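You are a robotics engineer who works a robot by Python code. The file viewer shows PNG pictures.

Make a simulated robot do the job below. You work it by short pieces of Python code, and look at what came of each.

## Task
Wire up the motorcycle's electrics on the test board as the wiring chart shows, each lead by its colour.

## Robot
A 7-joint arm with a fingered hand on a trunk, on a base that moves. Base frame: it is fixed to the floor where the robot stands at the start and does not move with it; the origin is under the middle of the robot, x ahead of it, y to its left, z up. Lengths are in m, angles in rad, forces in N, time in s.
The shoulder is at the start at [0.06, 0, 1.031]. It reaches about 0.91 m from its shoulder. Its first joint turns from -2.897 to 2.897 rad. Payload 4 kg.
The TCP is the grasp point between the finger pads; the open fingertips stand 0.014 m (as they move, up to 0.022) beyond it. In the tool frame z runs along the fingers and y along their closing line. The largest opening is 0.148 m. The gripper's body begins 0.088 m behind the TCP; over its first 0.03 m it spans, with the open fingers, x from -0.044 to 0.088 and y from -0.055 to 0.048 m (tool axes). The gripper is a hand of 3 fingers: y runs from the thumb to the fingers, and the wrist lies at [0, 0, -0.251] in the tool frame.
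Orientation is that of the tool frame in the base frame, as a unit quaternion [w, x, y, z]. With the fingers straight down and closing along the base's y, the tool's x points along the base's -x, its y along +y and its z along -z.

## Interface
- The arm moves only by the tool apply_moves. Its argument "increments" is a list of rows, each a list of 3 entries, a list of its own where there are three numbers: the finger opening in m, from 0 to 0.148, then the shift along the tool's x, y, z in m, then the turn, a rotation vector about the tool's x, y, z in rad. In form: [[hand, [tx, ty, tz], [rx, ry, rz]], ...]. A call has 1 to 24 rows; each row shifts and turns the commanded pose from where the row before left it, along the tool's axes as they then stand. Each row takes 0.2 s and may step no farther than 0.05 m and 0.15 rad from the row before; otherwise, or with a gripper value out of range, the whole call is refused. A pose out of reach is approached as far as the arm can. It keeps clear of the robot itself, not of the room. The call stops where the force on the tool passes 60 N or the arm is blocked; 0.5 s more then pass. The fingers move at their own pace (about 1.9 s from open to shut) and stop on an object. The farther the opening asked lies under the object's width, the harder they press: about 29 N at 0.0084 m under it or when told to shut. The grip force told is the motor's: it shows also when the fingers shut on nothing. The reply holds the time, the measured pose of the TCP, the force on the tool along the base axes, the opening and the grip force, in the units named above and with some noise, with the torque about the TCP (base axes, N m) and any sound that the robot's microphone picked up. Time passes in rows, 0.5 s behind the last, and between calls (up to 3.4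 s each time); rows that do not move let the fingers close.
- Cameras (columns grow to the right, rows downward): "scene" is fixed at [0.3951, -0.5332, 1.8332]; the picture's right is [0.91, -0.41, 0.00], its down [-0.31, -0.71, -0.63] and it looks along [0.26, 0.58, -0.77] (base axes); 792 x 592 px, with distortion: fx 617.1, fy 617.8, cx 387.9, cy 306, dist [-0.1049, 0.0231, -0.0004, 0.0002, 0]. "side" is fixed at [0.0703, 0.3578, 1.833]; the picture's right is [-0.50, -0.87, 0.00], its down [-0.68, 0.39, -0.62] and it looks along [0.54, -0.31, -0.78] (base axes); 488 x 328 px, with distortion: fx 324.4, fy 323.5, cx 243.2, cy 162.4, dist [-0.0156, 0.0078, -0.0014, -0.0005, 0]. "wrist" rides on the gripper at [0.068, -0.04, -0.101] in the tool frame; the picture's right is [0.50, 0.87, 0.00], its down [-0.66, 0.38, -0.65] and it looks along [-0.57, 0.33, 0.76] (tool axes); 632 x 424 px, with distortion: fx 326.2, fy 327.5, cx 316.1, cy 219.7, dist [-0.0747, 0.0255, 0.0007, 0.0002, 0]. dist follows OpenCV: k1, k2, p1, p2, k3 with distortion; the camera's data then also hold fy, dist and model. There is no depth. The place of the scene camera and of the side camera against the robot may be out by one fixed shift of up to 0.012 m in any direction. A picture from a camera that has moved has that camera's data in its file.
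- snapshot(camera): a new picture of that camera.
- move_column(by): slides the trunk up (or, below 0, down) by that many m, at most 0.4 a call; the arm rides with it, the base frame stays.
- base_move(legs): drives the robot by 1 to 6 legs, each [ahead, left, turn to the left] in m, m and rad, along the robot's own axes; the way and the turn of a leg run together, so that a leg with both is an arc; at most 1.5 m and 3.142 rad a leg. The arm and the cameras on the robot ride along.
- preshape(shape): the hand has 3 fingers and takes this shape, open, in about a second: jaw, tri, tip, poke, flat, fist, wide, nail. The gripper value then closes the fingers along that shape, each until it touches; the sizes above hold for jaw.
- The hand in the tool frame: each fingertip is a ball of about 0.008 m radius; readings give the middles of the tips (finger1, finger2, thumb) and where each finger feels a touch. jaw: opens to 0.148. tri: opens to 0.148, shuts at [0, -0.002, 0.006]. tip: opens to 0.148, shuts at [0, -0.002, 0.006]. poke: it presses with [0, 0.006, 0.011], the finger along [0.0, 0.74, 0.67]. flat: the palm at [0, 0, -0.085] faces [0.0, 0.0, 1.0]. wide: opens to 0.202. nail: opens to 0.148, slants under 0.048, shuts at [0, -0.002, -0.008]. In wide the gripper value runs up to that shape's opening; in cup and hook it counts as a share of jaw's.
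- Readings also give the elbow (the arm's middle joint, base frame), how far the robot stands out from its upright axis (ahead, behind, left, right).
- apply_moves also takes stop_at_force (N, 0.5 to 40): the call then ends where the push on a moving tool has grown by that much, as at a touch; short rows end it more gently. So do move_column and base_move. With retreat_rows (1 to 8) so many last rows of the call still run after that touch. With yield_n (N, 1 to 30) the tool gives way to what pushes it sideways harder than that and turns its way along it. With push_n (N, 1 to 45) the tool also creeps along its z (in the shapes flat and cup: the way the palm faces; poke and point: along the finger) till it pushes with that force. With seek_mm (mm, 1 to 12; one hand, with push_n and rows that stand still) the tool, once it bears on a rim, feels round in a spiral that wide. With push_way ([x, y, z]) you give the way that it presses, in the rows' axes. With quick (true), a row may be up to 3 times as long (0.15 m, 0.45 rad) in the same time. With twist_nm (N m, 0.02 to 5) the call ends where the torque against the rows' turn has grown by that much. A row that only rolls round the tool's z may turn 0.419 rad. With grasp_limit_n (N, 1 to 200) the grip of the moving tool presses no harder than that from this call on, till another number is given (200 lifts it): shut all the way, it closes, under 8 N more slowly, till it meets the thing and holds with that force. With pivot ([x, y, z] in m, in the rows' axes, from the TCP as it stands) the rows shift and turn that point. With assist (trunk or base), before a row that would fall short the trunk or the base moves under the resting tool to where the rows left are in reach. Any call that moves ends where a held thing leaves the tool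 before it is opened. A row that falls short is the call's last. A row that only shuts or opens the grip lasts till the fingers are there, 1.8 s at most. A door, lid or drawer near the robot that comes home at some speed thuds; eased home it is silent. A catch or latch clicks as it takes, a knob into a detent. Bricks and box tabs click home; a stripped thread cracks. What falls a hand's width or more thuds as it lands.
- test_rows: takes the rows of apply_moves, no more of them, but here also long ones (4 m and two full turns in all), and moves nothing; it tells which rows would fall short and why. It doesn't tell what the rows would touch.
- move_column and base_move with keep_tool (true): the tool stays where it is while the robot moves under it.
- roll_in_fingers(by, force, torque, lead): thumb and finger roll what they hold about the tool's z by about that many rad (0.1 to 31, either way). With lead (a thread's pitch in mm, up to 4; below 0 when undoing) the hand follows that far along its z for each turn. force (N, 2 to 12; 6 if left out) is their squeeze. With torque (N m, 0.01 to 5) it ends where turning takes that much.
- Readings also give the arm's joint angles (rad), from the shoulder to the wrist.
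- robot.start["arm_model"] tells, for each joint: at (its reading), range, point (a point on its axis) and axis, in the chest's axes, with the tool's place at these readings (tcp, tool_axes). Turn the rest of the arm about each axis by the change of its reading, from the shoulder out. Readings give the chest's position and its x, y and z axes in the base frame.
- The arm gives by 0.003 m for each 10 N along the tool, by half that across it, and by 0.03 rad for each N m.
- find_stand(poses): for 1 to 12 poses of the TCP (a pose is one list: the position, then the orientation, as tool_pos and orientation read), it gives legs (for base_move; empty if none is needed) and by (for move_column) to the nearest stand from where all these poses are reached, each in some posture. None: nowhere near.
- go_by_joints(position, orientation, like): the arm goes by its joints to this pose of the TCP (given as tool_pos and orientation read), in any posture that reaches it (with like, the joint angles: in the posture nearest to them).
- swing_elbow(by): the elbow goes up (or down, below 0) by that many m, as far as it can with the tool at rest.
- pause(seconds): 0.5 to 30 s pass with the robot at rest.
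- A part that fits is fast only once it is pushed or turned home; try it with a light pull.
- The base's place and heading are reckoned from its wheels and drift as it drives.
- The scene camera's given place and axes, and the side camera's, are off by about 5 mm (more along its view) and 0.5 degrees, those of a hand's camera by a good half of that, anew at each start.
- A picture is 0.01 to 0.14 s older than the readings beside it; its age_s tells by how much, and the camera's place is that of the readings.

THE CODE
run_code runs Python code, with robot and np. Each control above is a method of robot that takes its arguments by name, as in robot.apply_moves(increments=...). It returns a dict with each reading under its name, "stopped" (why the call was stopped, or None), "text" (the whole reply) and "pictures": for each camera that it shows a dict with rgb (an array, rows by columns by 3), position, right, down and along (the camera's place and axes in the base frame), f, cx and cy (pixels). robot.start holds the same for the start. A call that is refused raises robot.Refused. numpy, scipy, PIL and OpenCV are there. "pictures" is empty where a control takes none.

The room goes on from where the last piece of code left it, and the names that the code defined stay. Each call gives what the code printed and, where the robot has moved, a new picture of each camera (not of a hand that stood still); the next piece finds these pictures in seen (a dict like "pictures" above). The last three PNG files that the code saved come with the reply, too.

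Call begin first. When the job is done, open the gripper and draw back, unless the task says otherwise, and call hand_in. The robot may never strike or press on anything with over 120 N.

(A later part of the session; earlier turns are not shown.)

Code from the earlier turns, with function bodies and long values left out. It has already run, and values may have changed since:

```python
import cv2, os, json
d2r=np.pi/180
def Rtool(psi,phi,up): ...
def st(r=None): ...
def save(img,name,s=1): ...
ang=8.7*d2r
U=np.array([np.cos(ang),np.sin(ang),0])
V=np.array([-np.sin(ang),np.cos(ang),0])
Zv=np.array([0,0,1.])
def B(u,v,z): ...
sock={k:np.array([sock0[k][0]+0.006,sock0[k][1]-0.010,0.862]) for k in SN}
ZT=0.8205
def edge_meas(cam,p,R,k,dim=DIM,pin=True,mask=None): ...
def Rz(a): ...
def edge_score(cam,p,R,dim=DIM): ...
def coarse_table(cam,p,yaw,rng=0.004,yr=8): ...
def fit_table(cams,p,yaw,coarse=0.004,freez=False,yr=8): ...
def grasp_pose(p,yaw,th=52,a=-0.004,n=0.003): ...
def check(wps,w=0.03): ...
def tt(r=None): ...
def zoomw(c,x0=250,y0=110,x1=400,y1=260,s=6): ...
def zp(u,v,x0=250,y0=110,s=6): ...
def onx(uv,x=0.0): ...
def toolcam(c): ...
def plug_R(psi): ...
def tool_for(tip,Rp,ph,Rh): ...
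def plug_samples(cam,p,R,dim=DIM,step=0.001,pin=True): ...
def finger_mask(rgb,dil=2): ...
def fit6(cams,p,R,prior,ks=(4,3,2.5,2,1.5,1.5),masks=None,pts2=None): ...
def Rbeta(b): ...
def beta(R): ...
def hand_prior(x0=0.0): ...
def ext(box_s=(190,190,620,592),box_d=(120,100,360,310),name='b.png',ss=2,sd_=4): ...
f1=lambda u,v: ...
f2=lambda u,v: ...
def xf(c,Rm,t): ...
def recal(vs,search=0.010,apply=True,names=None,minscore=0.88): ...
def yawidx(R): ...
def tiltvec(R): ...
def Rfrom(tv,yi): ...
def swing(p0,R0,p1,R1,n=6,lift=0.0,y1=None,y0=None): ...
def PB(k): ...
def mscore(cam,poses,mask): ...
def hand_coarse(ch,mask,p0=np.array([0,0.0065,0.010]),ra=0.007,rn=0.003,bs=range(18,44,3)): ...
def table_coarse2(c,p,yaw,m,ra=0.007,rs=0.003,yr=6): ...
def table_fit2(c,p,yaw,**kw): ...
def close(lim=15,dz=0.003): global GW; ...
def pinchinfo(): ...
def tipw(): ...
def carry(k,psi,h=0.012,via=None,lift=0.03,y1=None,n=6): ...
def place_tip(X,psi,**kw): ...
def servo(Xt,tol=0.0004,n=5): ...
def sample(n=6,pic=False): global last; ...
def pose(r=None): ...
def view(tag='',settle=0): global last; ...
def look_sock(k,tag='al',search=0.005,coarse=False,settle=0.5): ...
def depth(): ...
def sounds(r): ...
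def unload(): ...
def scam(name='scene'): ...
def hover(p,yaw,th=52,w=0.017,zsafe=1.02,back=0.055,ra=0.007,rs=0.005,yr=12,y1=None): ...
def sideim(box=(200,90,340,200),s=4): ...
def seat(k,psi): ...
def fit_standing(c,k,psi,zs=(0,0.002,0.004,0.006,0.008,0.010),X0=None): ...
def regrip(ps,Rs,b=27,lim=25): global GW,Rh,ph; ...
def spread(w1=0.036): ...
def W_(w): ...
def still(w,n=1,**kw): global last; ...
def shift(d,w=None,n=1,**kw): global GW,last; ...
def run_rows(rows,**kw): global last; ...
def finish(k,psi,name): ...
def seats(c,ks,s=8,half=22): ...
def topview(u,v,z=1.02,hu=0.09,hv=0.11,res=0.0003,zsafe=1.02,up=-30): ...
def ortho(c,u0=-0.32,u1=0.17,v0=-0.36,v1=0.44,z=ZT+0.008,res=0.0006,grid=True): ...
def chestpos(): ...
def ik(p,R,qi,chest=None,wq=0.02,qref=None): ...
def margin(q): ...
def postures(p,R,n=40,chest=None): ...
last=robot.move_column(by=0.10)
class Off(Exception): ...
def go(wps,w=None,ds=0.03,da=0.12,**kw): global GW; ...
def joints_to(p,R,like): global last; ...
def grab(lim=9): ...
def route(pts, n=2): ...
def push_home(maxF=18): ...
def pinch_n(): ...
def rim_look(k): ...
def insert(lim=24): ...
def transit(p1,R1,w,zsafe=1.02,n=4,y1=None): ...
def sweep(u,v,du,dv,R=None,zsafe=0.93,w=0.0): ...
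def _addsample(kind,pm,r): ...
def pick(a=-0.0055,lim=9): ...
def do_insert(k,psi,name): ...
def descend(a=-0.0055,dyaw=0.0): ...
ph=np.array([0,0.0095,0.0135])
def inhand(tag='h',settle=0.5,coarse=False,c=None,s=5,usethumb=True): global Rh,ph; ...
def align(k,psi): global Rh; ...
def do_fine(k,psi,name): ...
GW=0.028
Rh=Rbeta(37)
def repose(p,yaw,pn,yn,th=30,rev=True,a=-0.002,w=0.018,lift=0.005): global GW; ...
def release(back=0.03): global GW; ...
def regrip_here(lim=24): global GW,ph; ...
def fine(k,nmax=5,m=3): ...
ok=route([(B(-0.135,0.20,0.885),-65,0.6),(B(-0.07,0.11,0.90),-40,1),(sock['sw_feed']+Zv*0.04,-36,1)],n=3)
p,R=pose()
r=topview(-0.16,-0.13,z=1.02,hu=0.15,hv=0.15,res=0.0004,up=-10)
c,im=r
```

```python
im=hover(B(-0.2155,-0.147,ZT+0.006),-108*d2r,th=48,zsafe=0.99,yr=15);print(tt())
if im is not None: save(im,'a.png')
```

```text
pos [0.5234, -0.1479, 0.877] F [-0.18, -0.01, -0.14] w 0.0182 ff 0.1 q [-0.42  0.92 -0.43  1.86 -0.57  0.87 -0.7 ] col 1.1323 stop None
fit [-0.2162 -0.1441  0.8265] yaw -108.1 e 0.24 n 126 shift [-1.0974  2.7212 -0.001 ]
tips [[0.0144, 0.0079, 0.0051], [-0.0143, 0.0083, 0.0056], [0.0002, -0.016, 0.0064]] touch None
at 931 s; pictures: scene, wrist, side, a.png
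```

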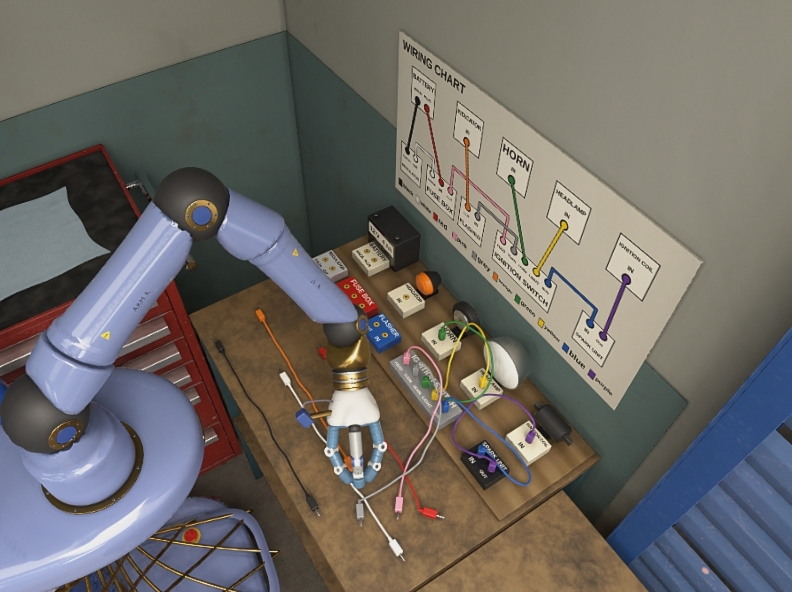

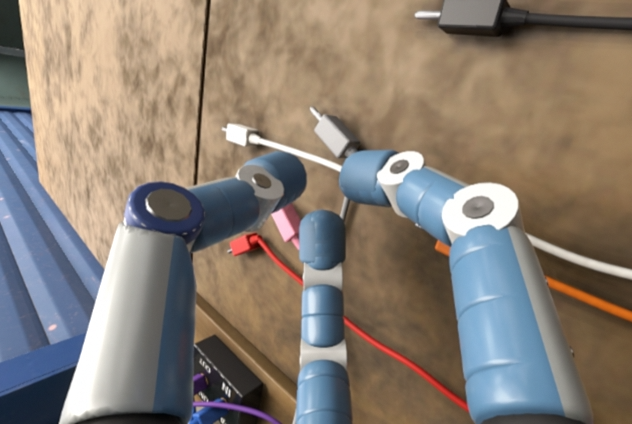

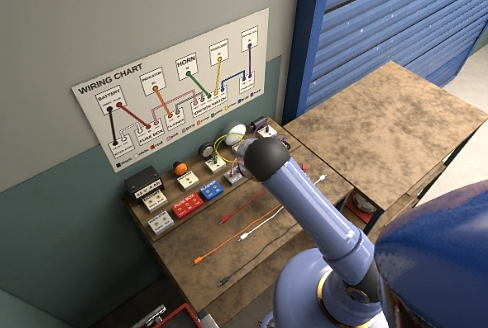

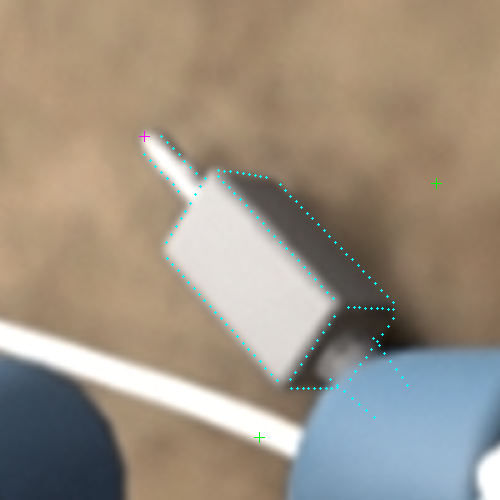

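```python
ok,ims=pick();print(ok,tt())
save(np.hstack([cv2.resize(i,(400,400)) for i in ims]),'a.png')
```

```text
refit shift(plug frame) [-0.0622 -0.5307 -0.0061] yaw -108.4 e 0.21 n 85
pos [0.5113, -0.1824, 0.8404] F [0.0, 1.2, 0.5] w 0.0181 ff 0.0 q [-0.38  1.   -0.47  1.89 -0.59  0.73 -0.68] col 1.1319 stop stopped in row 7: the force on the tool changed by as much as was asked; the commanded pose now lies on the row's line, as far along as the tool got tips [[0.0144, 0.0079, 0.0051], [-0.0143, 0.0083, 0.0056], [0.0002, -0.016, 0.0064]] touch None
pinch in plug frame [-6.6204  1.1169  4.3958]
pos [0.5111, -0.1832, 0.839] F [0.36, -0.14, 3.3] w 0.0031 ff 9.5 q [-0.38  1.01 -0.46  1.88 -0.59  0.73 -0.68] col 1.1319 stop None tips [[0.0122, 0.0056, 0.0068], [-0.0114, 0.0035, 0.0045], [-0.0001, -0.0036, 0.005]] touch [[0.0053, 0.0053, 0.006], [-0.0061, 0.0041, 0.0042], [-0.0006, 0.0001, 0.0081]]
pos [0.511, -0.1822, 0.8675] F [0.0, -0.6, -1.1] w 0.0032 ff 8.6 q [-0.38  0.93 -0.48  1.92 -0.6   0.76 -0.71] col 1.1319 stop None
inhand [-0.0001  0.0057  0.0134] beta 37.0 [0.004  0.0045] e 0.20 n 59 thumb n 11.9 True tipB [-0.2281 -0.1678  0.8518] axis [-0.4506 -0.8881]
pinch a,s,n [-5.8194  0.0603  4.6856] thumb [-0.9059 -0.2369 11.9421]
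True tips [[0.0114, 0.0063, 0.0069], [-0.0117, 0.0046, 0.005], [0.0002, -0.0033, 0.0055]] touch [[0.0066, 0.0047, 0.0059], [-0.0063, 0.0034, 0.0049], [-0.0011, 0.0018, 0.0068]]
at 940 s; pictures: scene, wrist, side, a.png
```

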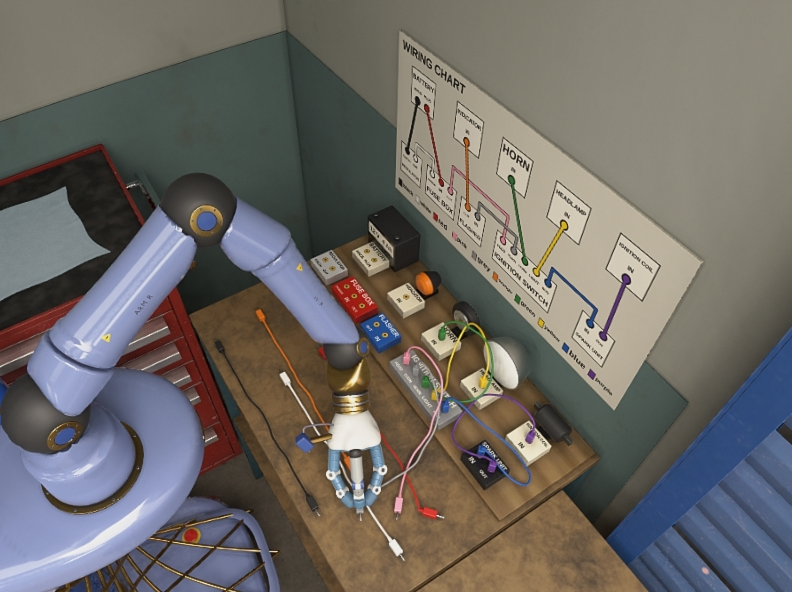

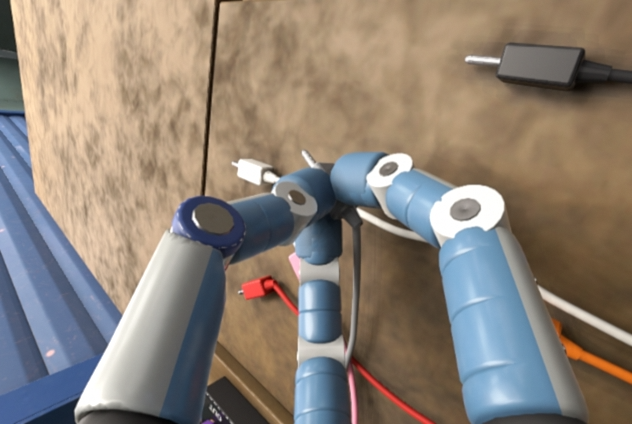

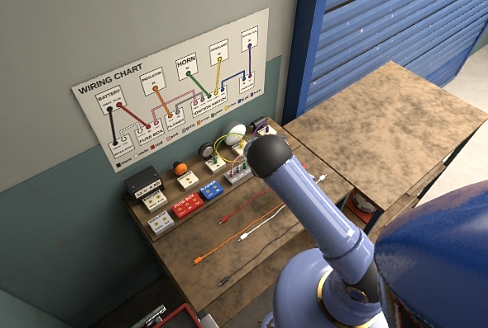

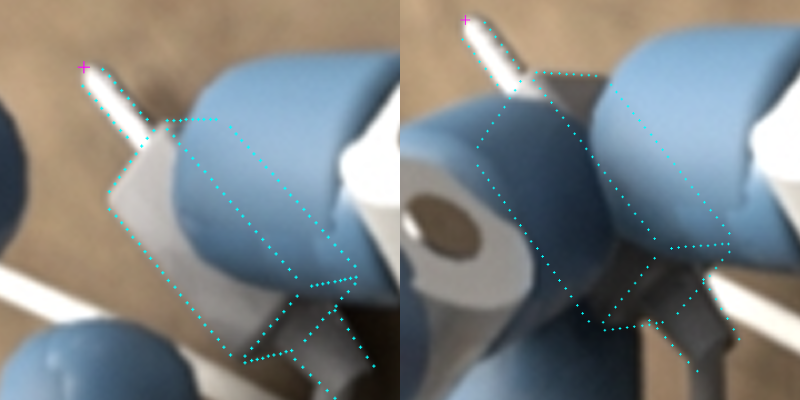

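```python
def regrasp_table(pn,yn,th=49):
    global GW
    R2=Rtool(yn/d2r,th,-90);p2=pn-R2@ph
    go([(p2+Zv*0.012,R2)],0.0,ds=0.012,da=0.08)
    shift(-Zv*0.014,0.0,8,stop_at_force=1.8);w=max(0.017,last['gripper_width']+0.011)
    still(w,4);GW=w
    p,R=pose();go([(p+Zv*0.012-R[:,2]*0.02,R)],w,ds=0.01);still(0.04,2)
    im=hover(pn,yn,th=th,zsafe=0.85,yr=20)
    return im
im=regrasp_table(B(-0.228,-0.135,ZT+0.006),-118*d2r);print(tt())
save(im,'a.png')
```

```text
pos [0.5165, -0.139, 0.8755] F [0.0, 0.09, -0.06] w 0.0177 ff 0.0 q [-0.38  0.95 -0.41  1.76 -0.45  1.01 -0.68] col 1.1319 stop None
fit [-0.2265 -0.1306  0.8265] yaw -112.8 e 0.25 n 115 shift [0.8177 4.5785 0.0036]
tips [[0.014, 0.0077, 0.0048], [-0.0143, 0.0083, 0.0053], [0.0, -0.0166, 0.006]] touch None
at 949 s; pictures: scene, wrist, side, a.png
```

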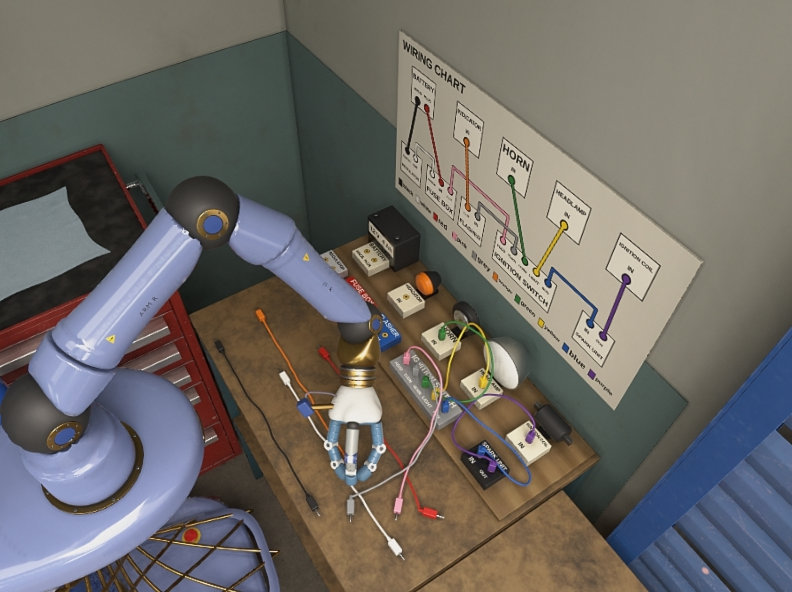

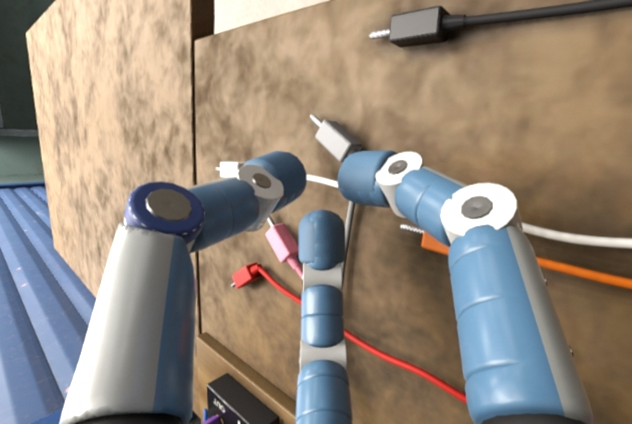

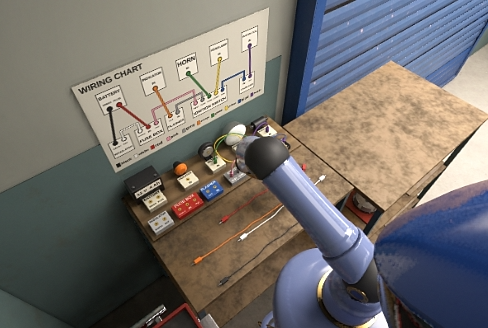

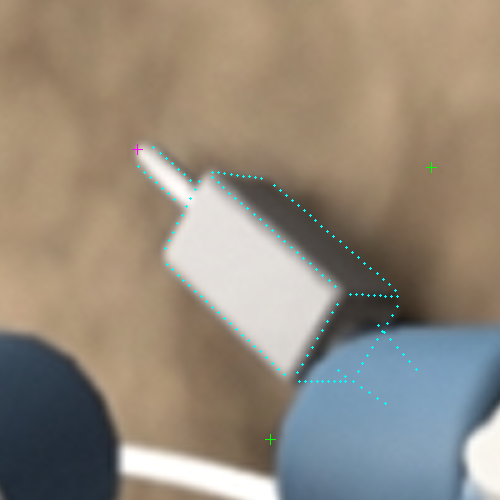

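```python
ok,ims=pick();print(ok,tt())
save(np.hstack([cv2.resize(i,(400,400)) for i in ims]),'a.png')
```

```text
refit shift(plug frame) [-1.1765  0.322  -0.0046] yaw -113.4 e 0.22 n 86
pos [0.4995, -0.1698, 0.838] F [-0.8, -0.2, 2.2] w 0.0177 ff 0.1 q [-0.37  1.01 -0.43  1.86 -0.54  0.81 -0.64] col 1.1319 stop stopped in row 8: the force on the tool changed by as much as was asked; the commanded pose now lies on the row's line, as far along as the tool got tips [[0.014, 0.0079, 0.0042], [-0.0144, 0.007, 0.0057], [0.0, -0.0166, 0.006]] touch [[0.016, 0.0146, 0.0105], None, None]
pinch in plug frame [-6.0498  0.1359  1.4933]
pos [0.5, -0.1697, 0.8373] F [-0.03, -0.25, 3.86] w 0.0022 ff 8.7 q [-0.37  1.02 -0.43  1.86 -0.54  0.81 -0.64] col 1.1319 stop None tips [[0.0119, 0.0048, 0.006], [-0.0108, 0.0039, 0.0058], [0.0008, -0.0059, 0.0064]] touch [[0.0064, 0.0046, 0.0056], [-0.0061, 0.0033, 0.0053], [-0.0004, -0.0011, 0.0095]]
pos [0.4994, -0.1701, 0.8654] F [-0.1, -0.4, 0.7] w 0.0029 ff 8.8 q [-0.38  0.94 -0.44  1.89 -0.55  0.84 -0.67] col 1.1319 stop None
inhand [0.0002 0.0049 0.0117] beta 35.8 [-0.0022  0.0039] e 0.17 n 48 thumb n 11.9 True tipB [-0.2396 -0.1519  0.8509] axis [-0.5173 -0.851 ]
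pinch a,s,n [-4.4057 -0.3046  3.8274] thumb [ 0.2722  0.0664 11.857 ]
True tips [[0.0119, 0.0048, 0.006], [-0.0108, 0.0039, 0.0058], [0.0002, -0.0049, 0.005]] touch [[0.0058, 0.0053, 0.0057], [-0.0065, 0.0038, 0.0066], [-0.0003, 0.0004, 0.0078]]
at 959 s; pictures: scene, wrist, side, a.png
```

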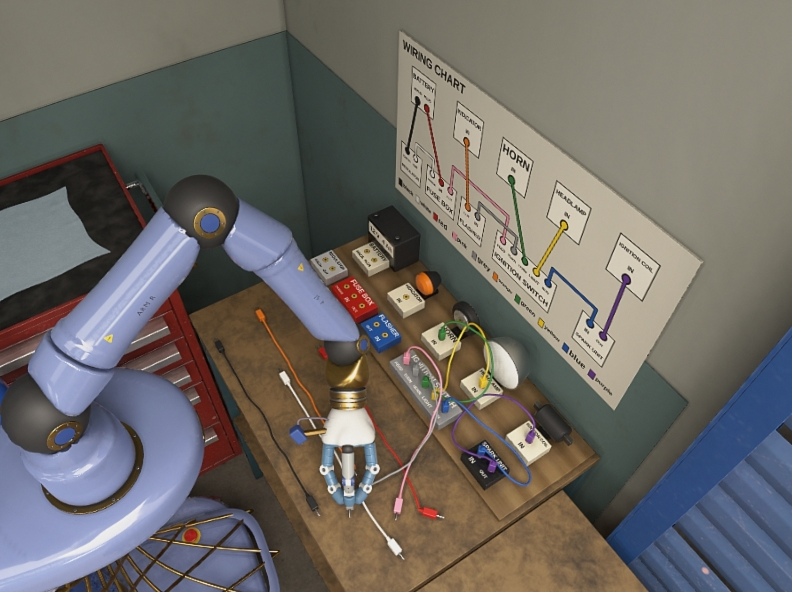

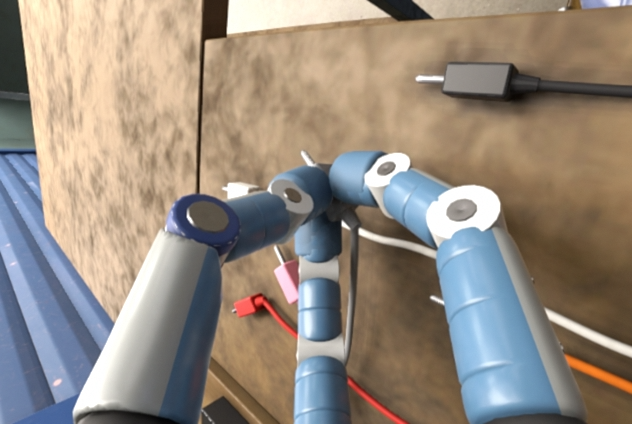

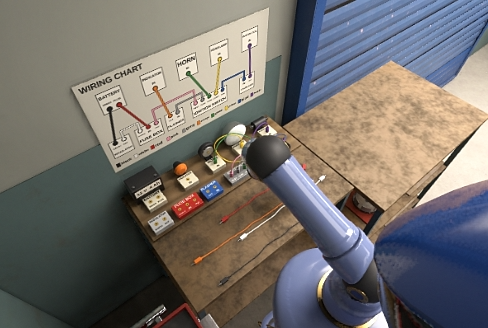

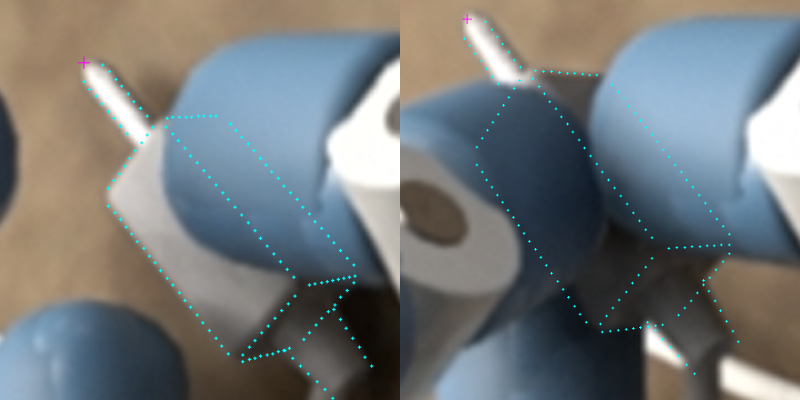

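```python
ok=route([(B(-0.215,-0.09,0.885),50,0.6),(B(-0.195,0.05,0.895),15,1),(B(-0.11,0.15,0.90),0,1),(sock['fl_in']+Zv*0.04,0,1)],n=3)
print(ok,tt())
c,im=inhand(coarse=True);pinchinfo();save(im,'a.png')
```

```text
would fall short: row 6, 7, 8 (row 6: joint 4 at its end (1 is at the shoulder); short by 0.036 m and 0.227 rad; another posture of the arm reaches the last pose; with assist the robot looks for a place from which the rows are in reach)
fingertips at the last pose, as now bent (base frame): [[0.686, 0.122, 0.925], [0.685, 0.099, 0.924], [0.677, 0.11, 0.92]]
False tips [[0.0119, 0.0048, 0.006], [-0.0108, 0.0039, 0.0058], [0.0002, -0.0049, 0.005]] touch [[0.0058, 0.0053, 0.0057], [-0.0065, 0.0038, 0.0066], [-0.0003, 0.0004, 0.0078]]
inhand [0.0002 0.0049 0.0117] beta 35.9 [-0.0012  0.0028] e 0.19 n 48 thumb n 11.9 True tipB [-0.2401 -0.1521  0.8509] axis [-0.519  -0.8502]
pinch a,s,n [-4.4115 -0.3152  3.8445] thumb [ 0.2772  0.0518 11.868 ]
at 959 s; pictures: scene, wrist, side, a.png
```

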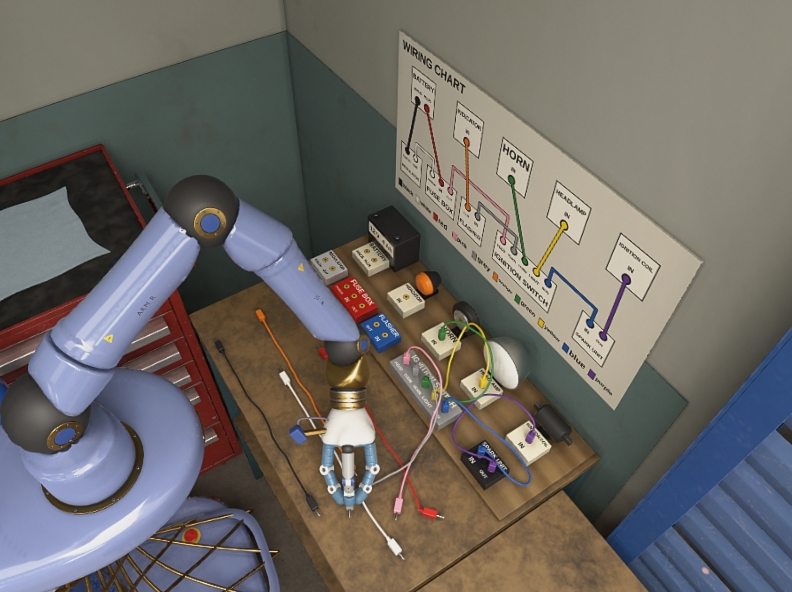

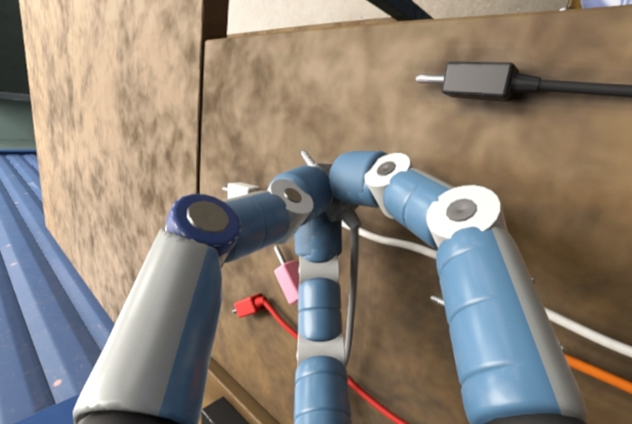

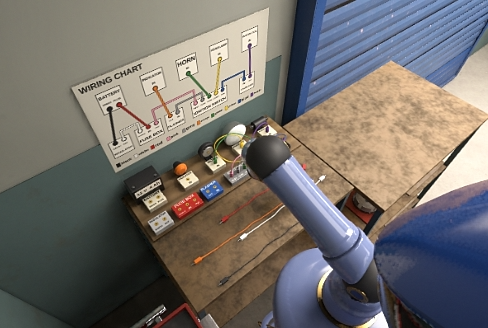

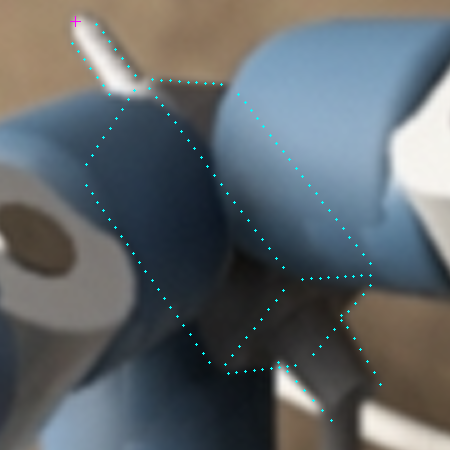

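```python
ok=route([(B(-0.21,-0.08,0.88),50,0.45),(B(-0.18,0.05,0.89),15,0.6),(B(-0.09,0.15,0.895),0,0.85),(sock['fl_in']+Zv*0.04,0,1)],n=3)
print(ok,tt())
c,im=inhand(coarse=True);pinchinfo();save(im,'a.png')
```

```text
pos [0.6789, 0.11, 0.9266] F [-0.6, 0.1, -0.3] w 0.0022 ff 9.3 q [-0.56  0.61 -0.33  2.03  0.16 -0.06  0.18] col 1.1319 stop None
True tips [[0.0119, 0.0048, 0.006], [-0.0108, 0.0039, 0.0058], [0.0001, -0.0037, 0.0035]] touch [[0.0062, 0.0045, 0.0049], [-0.0061, 0.004, 0.0061], [-0.0004, 0.0007, 0.0065]]
inhand [0.0004 0.0058 0.0117] beta 30.8 [-0.0179  0.0124] e 0.27 n 69 thumb n 12.3 True tipB [0.0099 0.1221 0.894 ] axis [ 0.0799 -0.03  ]
pinch a,s,n [-4.2463 -0.0368  4.1972] thumb [-2.1795  0.4771 12.3353]
at 967 s; pictures: scene, wrist, side, a.png
```

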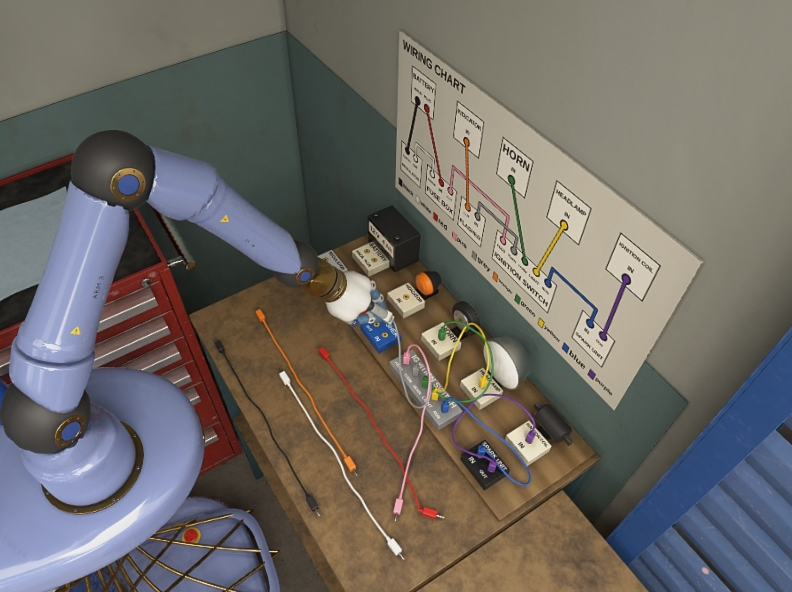

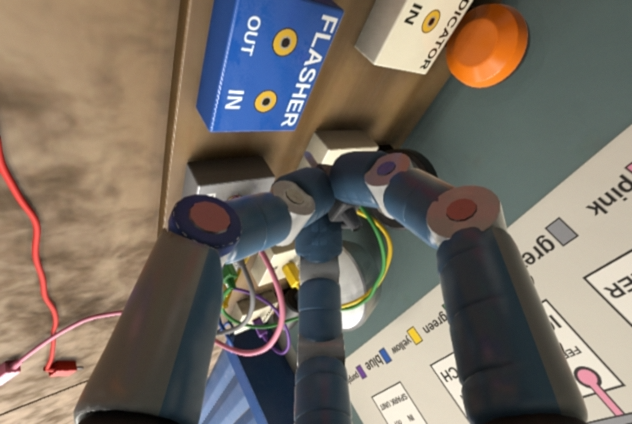

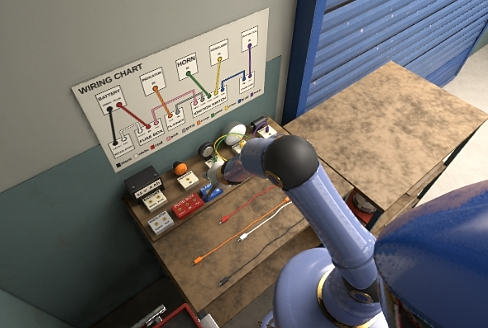

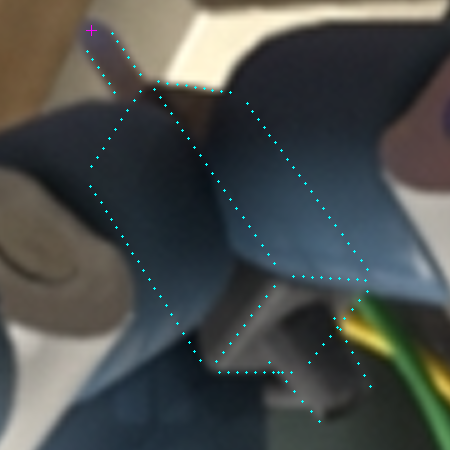

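```python
do_insert('fl_in',-5,'grey')
```

```text
inhand [0.0004 0.0058 0.0117] beta 31.1 [-0.0149  0.0085] e 0.26 n 68 thumb n 12.3 True tipB [0.0098 0.1222 0.894 ] axis [ 0.075  -0.0261]
inhand [0.0004 0.0058 0.0117] beta 30.7 [-0.0146  0.0462] e 0.28 n 68 thumb n 12.0 True tipB [0.0083 0.1237 0.8661] axis [ 0.0056 -0.0018]
   socket seen at offset [ 2.6 -2.4] score 0.98 tip-socket (u,v,z) mm [-1.0269  1.9892 12.4418] 5
err(u,v,z) [-0.9819  0.5531 -3.9305] sd [0.0431 0.0361 0.0175] beta 30.3 tilt 0.01 s 0.96
err(u,v,z) [-1.004  0.608 -3.955] sd [0.0655 0.0486 0.0096] beta 30.2 tilt 0.01 s 0.96
err(u,v,z) [ 0.7551 -0.8819 -4.7513] sd [0.0665 0.0544 0.0146] beta 30.5 tilt 0.01 s 0.93
err(u,v,z) [ 0.1259  0.1494 -3.2237] sd [0.114  0.0847 0.0529] beta 30.4 tilt 0.01 s 0.92
pinch a,s,n [-4.4397 -0.0333  4.3679] thumb [-2.8463  0.933  12.1687]
enter [0.7, 0.3, 2.7] depth 2.3 None
  lip [-1.0, -0.2, 4.9] depth 3.9
   [-1.8, 0.6, 3.6] 0.0033 depth 6.6
   [-0.8, 0.6, 6.0] 0.0025 depth 9.3 [] 
   [-1.8, 0.7, 9.2] 0.0025 depth 10.0 [] 
   [-3.3, 1.6, 11.1] 0.0023 depth 11.3 [] 
   [-3.8, 1.1, 3.1] 0.0015 depth 15.9 [] 
   [-6.1, 0.1, 9.3] 0.0017 depth 17.1 [] 
   [-3.8, 0.0, 9.8] 0.0013 depth 18.5 ['heard: snap'] 
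  home [-5.4, -0.2, 10.0] depth 19.9 []
pull [-0.6, -1.3, -1.7] depth 18.9 []
open [1.2, -0.6, 5.3] 0.0166 tips [[0.0132, 0.0085, 0.0061], [-0.014, 0.0095, 0.0059], [-0.0002, -0.0197, 0.0074]] touch [None, None, [-0.0041, -0.0202, 0.0156]] []
clear [0.8, -0.4, 1.1] None
seated plug offset [ 0.7799 -1.0394 12.1054] e 0.39 n 125
at 992 s; pictures: scene, wrist, side, a.png
```

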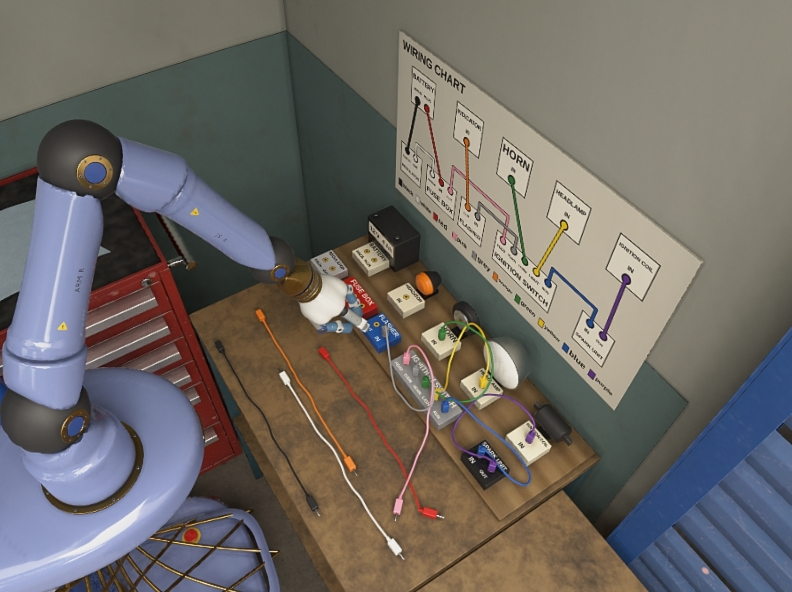

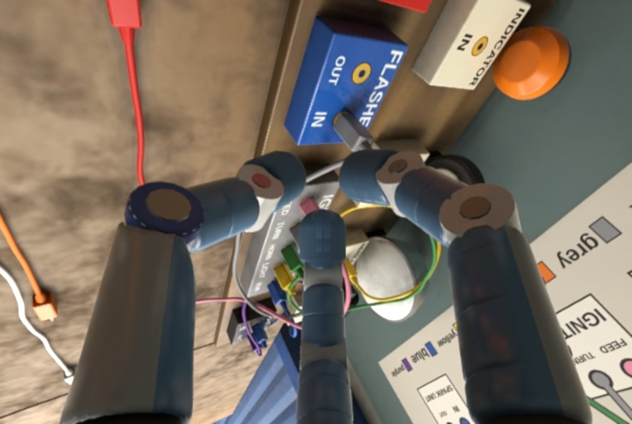

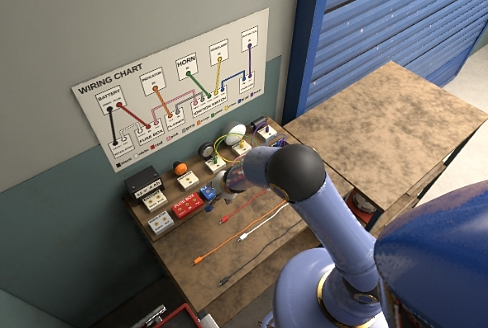

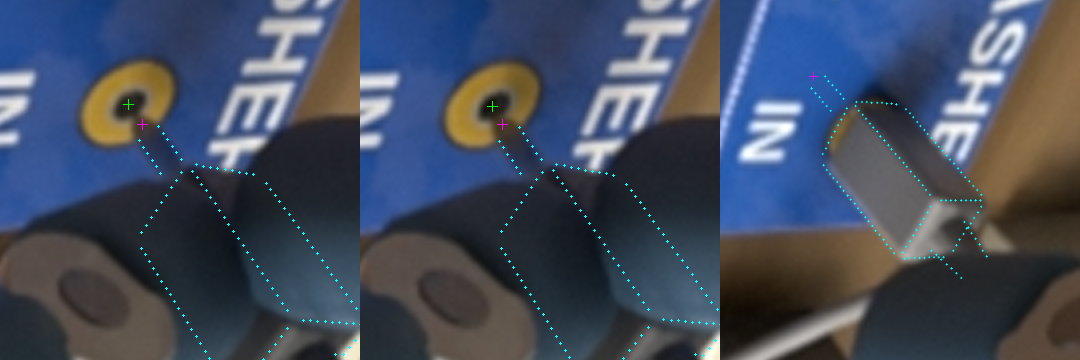

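```python
p,R=pose();go([(p-U*0.03+Zv*0.03,R)],0.05,stop_at_force=5);print(st())
im=hover(PB('orangeL')-V*0.002,ang+np.pi/2,th=49,zsafe=0.96);print(tt())
if im is not None:
    ok,ims=pick();print(ok,tt())
    save(np.hstack([cv2.resize(i,(400,400)) for i in [im]+ims]),'a.png')
```

```text
pos [0.5957, 0.1092, 0.9586] F [0.3, 0.3, -0.3] w 0.0494 ff 0.0 q [-0.87  0.42 -0.59  2.24  0.23  0.04  0.24] col 1.1296 stop None
pos [0.4874, 0.2342, 0.8756] F [-0.19, -0.27, -0.18] w 0.0173 ff 0.1 q [0.03 0.79 0.18 2.1  1.24 0.77 0.38] col 1.1298 stop None
fit [-0.1742  0.3221  0.8265] yaw 97.2 e 0.23 n 137 shift [0.4737 1.1549 0.0109]
tips [[0.0136, 0.009, 0.0059], [-0.0144, 0.0075, 0.0053], [-0.0005, -0.0165, 0.0065]] touch None
refit shift(plug frame) [0.9777 0.8661 0.0084] yaw 96.9 e 0.24 n 90
pos [0.4798, 0.2755, 0.8395] F [-0.1, -0.4, 0.9] w 0.0170 ff 0.1 q [-0.01  0.91  0.26  2.08  1.41  0.67  0.26] col 1.1298 stop stopped in row 8: the force on the tool changed by as much as was asked; the commanded pose now lies on the row's line, as far along as the tool got tips [[0.0136, 0.009, 0.0059], [-0.0144, 0.0075, 0.0053], [-0.0005, -0.0165, 0.0065]] touch None
pinch in plug frame [-6.4344 -0.4199  2.7613]
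pos [0.4807, 0.2752, 0.8364] F [-0.19, 0.36, -0.05] w 0.0148 ff 8.6 q [-0.01  0.92  0.26  2.07  1.42  0.66  0.25] col 1.1298 stop None tips [[0.0118, 0.0033, 0.0037], [-0.0128, 0.003, 0.004], [0.0002, -0.0079, 0.0024]] touch [[0.0065, 0.0032, 0.0036], [-0.0056, 0.0031, 0.0042], [-0.0002, -0.0026, 0.0069]]
pos [0.4803, 0.2742, 0.8653] F [0.7, -0.5, -0.4] w 0.0156 ff 9.1 q [-0.02  0.83  0.26  2.11  1.38  0.68  0.33] col 1.1298 stop None
inhand [0.0002 0.0022 0.0102] beta 35.9 [-0.0219  0.0078] e 0.27 n 82 thumb n 12.8 True tipB [-0.1747  0.3503  0.8554] axis [0.0011 0.9966]
pinch a,s,n [-6.0594  0.0381  3.0326] thumb [-0.4177  0.0901 12.7763]
True tips [[0.0118, 0.0033, 0.0037], [-0.0112, 0.0033, 0.0034], [0.0002, -0.0079, 0.0024]] touch [[0.0067, 0.003, 0.0036], [-0.0059, 0.0026, 0.0041], [0.0, -0.0026, 0.0057]]
at 1009 s; pictures: scene, wrist, side, a.png
```

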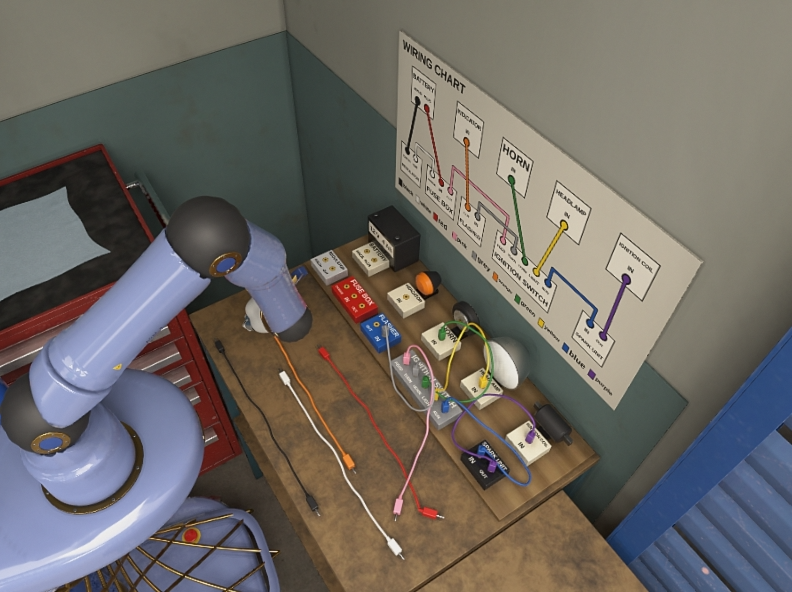

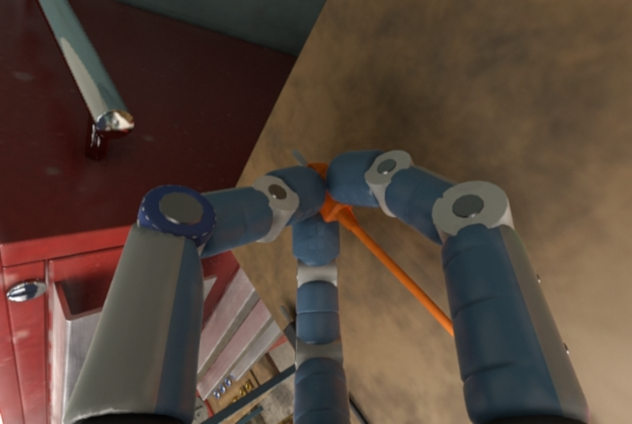

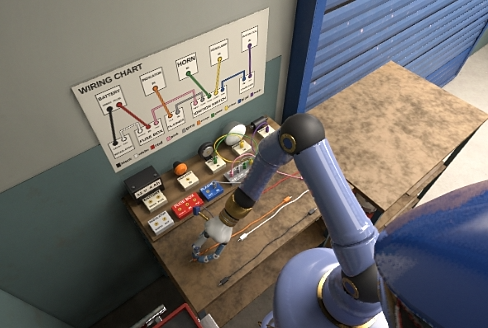

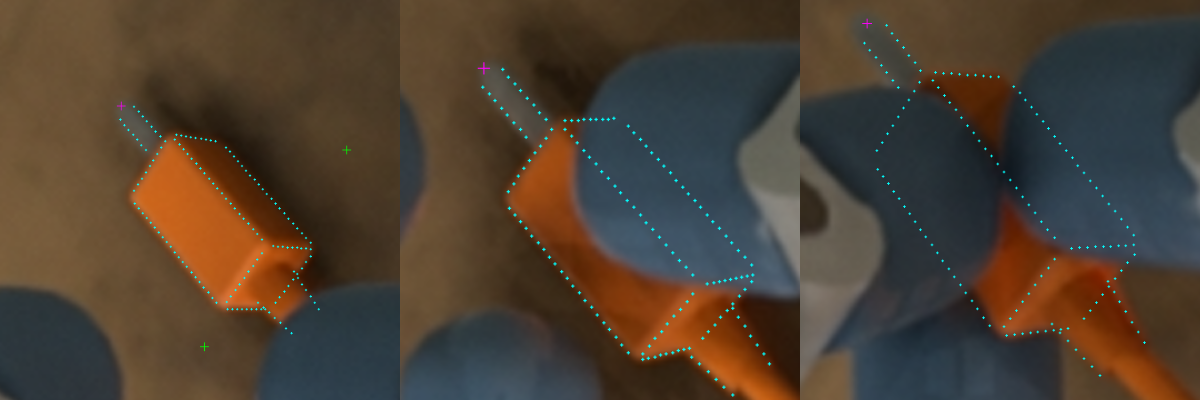

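```python
ok=route([(B(-0.10,0.385,0.90),-85,0.0),(B(-0.08,0.31,0.93),-60,0.6),(B(-0.045,0.22,0.925),-40,1),(sock['fl_out']+Zv*0.045,-36,1)],n=3)
print(ok,tt())
c,im=inhand(coarse=True);pinchinfo();save(im,'a.png')
```

```text
pos [0.679, 0.147, 0.93] F [0.8, 0.3, -0.1] w 0.0144 ff 8.8 q [-0.96  0.83 -0.62  1.72 -0.31  0.48  1.46] col 1.1298 stop None
True tips [[0.0126, 0.0049, 0.0042], [-0.0116, 0.0039, 0.0037], [0.0002, -0.0079, 0.0024]] touch [[0.0055, 0.0039, 0.0039], [-0.0058, 0.0047, 0.0047], [-0.0008, -0.0013, 0.007]]
inhand [0.     0.0024 0.0108] beta 39.6 [0.     0.0344] e 0.32 n 79 thumb n 13.3 True tipB [0.007  0.156  0.8972] axis [-0.0495  0.0419]
pinch a,s,n [-6.658   0.3828  3.4308] thumb [ 0.0852  0.2732 13.307 ]
at 1016 s; pictures: scene, wrist, side, a.png
```

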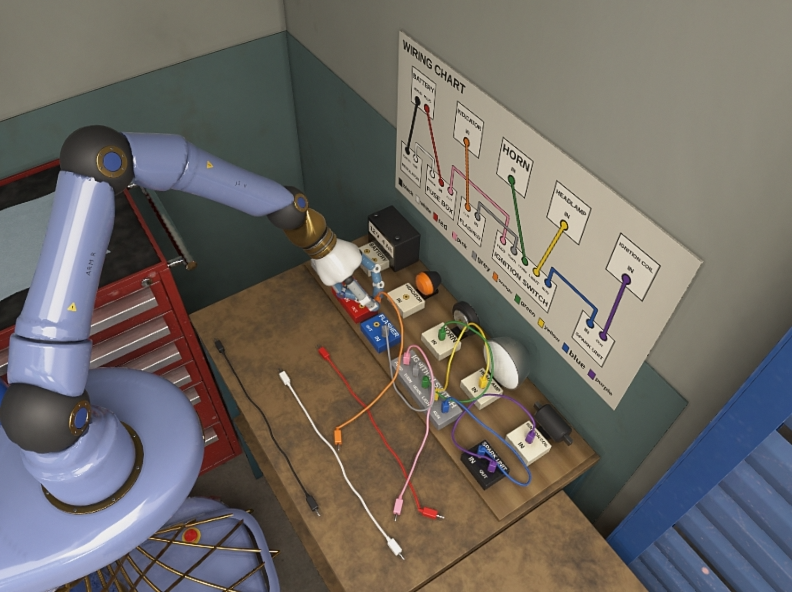

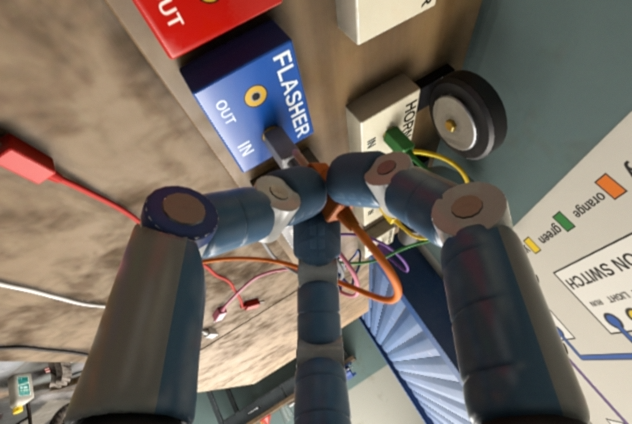

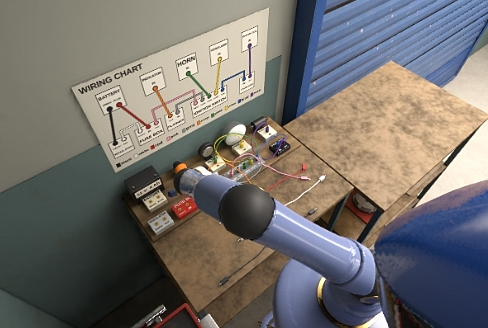

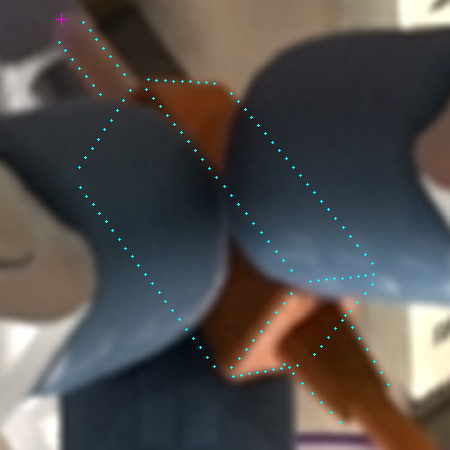

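```python
do_insert('fl_out',-36,'orange')
```

```text
inhand [0.0002 0.0024 0.0105] beta 38.9 [-0.0016  0.0365] e 0.31 n 80 thumb n 13.2 True tipB [0.0072 0.156  0.8975] axis [-0.0422  0.0323]
inhand [-0.0001  0.0029  0.0107] beta 37.3 [-0.022   0.0263] e 0.31 n 80 thumb n 13.1 True tipB [0.0073 0.1525 0.8665] axis [ 0.007  -0.0329]
   socket seen at offset [ 1.  -2.4] score 0.97 tip-socket (u,v,z) mm [-0.4328 -0.01   12.791 ] 4
err(u,v,z) [-0.14   -0.4318 -4.5873] sd [0.0356 0.0552 0.0108] beta 38.0 tilt 0.02 s 0.97
pinch a,s,n [-6.5883  0.2626  3.8943] thumb [-1.6404  0.3264 13.4795]
enter [-0.3, 0.8, 1.8] depth 2.3 None
  lip [0.4, -0.1, 3.5] depth 3.6
   [-2.2, 1.4, 3.3] 0.0152 depth 5.6
   [-0.4, 1.8, 4.6] 0.0152 depth 7.6 [] 
   [-0.8, 2.2, 7.7] 0.0157 depth 9.5 [] 
   [-0.5, 1.7, 8.4] 0.0151 depth 10.3 [] 
   [-1.0, -0.1, 8.2] 0.0152 depth 13.8 [] 
   [-1.4, -0.3, 11.0] 0.0151 depth 15.9 ['heard: snap'] 
  home [-2.1, 0.1, 13.6] depth 16.4 []
pull [0.9, 1.1, -0.9] depth 12.9 []
open [1.3, -1.2, 5.8] 0.0254 tips [[0.0179, 0.0101, 0.0063], [-0.0172, 0.0102, 0.0058], [0.0, -0.0179, 0.004]] touch [None, None, [-0.0019, -0.0198, 0.0127]] []
clear [0.5, -0.2, -0.2] None
seated plug offset [ 0.139  -1.9605 12.0464] e 0.33 n 129
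at 1037 s; pictures: scene, wrist, side, a.png
```

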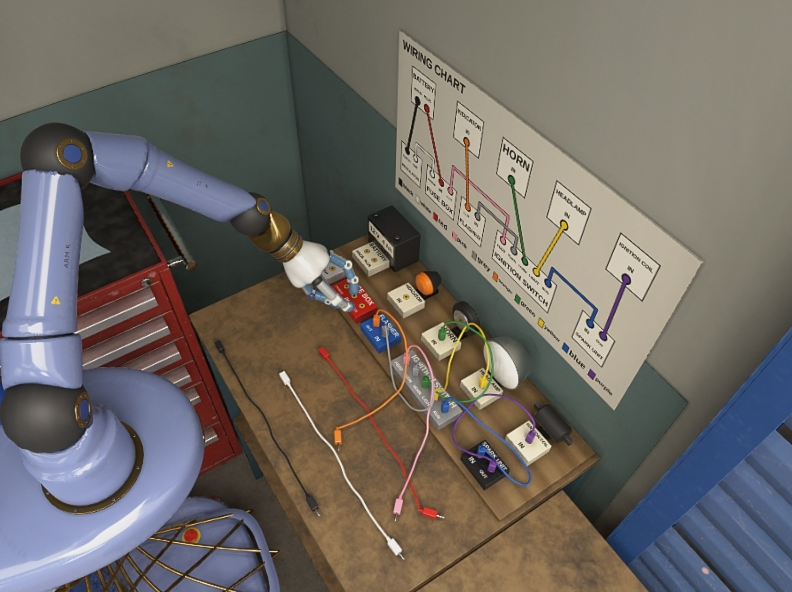

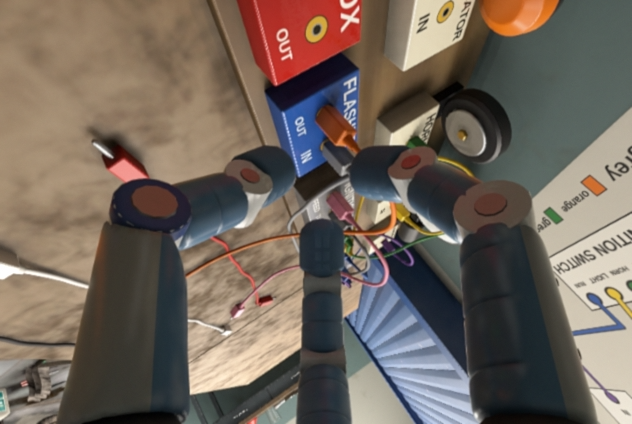

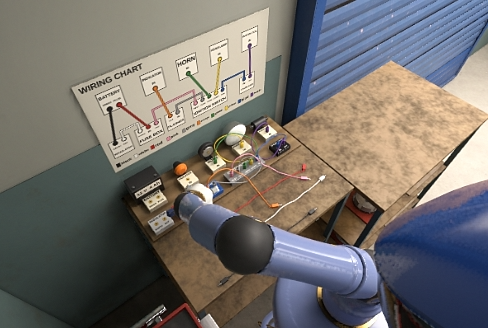

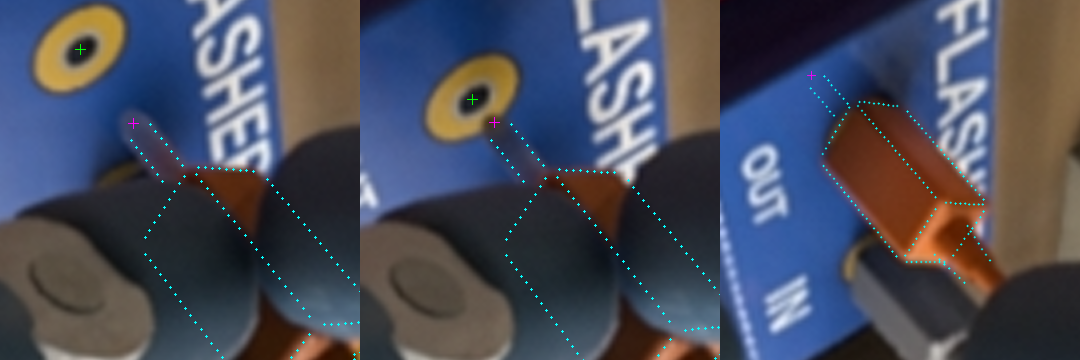

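```python
def release(back=0.03):
    global GW
    wh=last['gripper_width'];w=max(0.017,wh+0.010)
    for i in range(5):
        F=np.array(last['force'])
        if abs(F[2])<1.8 and np.linalg.norm(F[:2])<2.5: break
        shift(np.r_[F[:2]*0.00018,np.clip(F[2]*0.00028,-0.003,0.004)],0.0,1)
    if last['force'][2]>-0.8: shift(Zv*0.001,0.0,1)
    print('pull',last['force'],'depth %.1f'%depth(),sounds(last))
    p,R=pose();h=R[:,2].copy();h[2]=0;h/=np.linalg.norm(h)
    up=0.004+np.clip(depth()-13.5,0,5)/1000+np.clip(beta(Rh)-32,0,8)*0.0003
    shift(Zv*0.0,w-0.004,1);shift(Zv*up*0.6,w-0.004,1);shift(Zv*up*0.4,w-0.001,1);GW=w;print('open',last['force'],last['gripper_width'],tt(),sounds(last))
    for d,n in ((-h*back*0.6+Zv*0.008,3),(-h*back*0.4+Zv*0.015,2)):
        shift(d,w,n,stop_at_force=4)
        if last['stopped'] or sounds(last): print(st(),tt(),sounds(last));return False
    print('clear',last['force'],last.get('touch'));return True
p,R=pose();go([(p-U*0.04+Zv*0.06,R)],0.05,stop_at_force=5)
save(ortho(scam(),-0.30,0.0,-0.26,0.2,res=0.0005),'a.png')
```

```text
at 1040 s; pictures: scene, wrist, side, a.png
```

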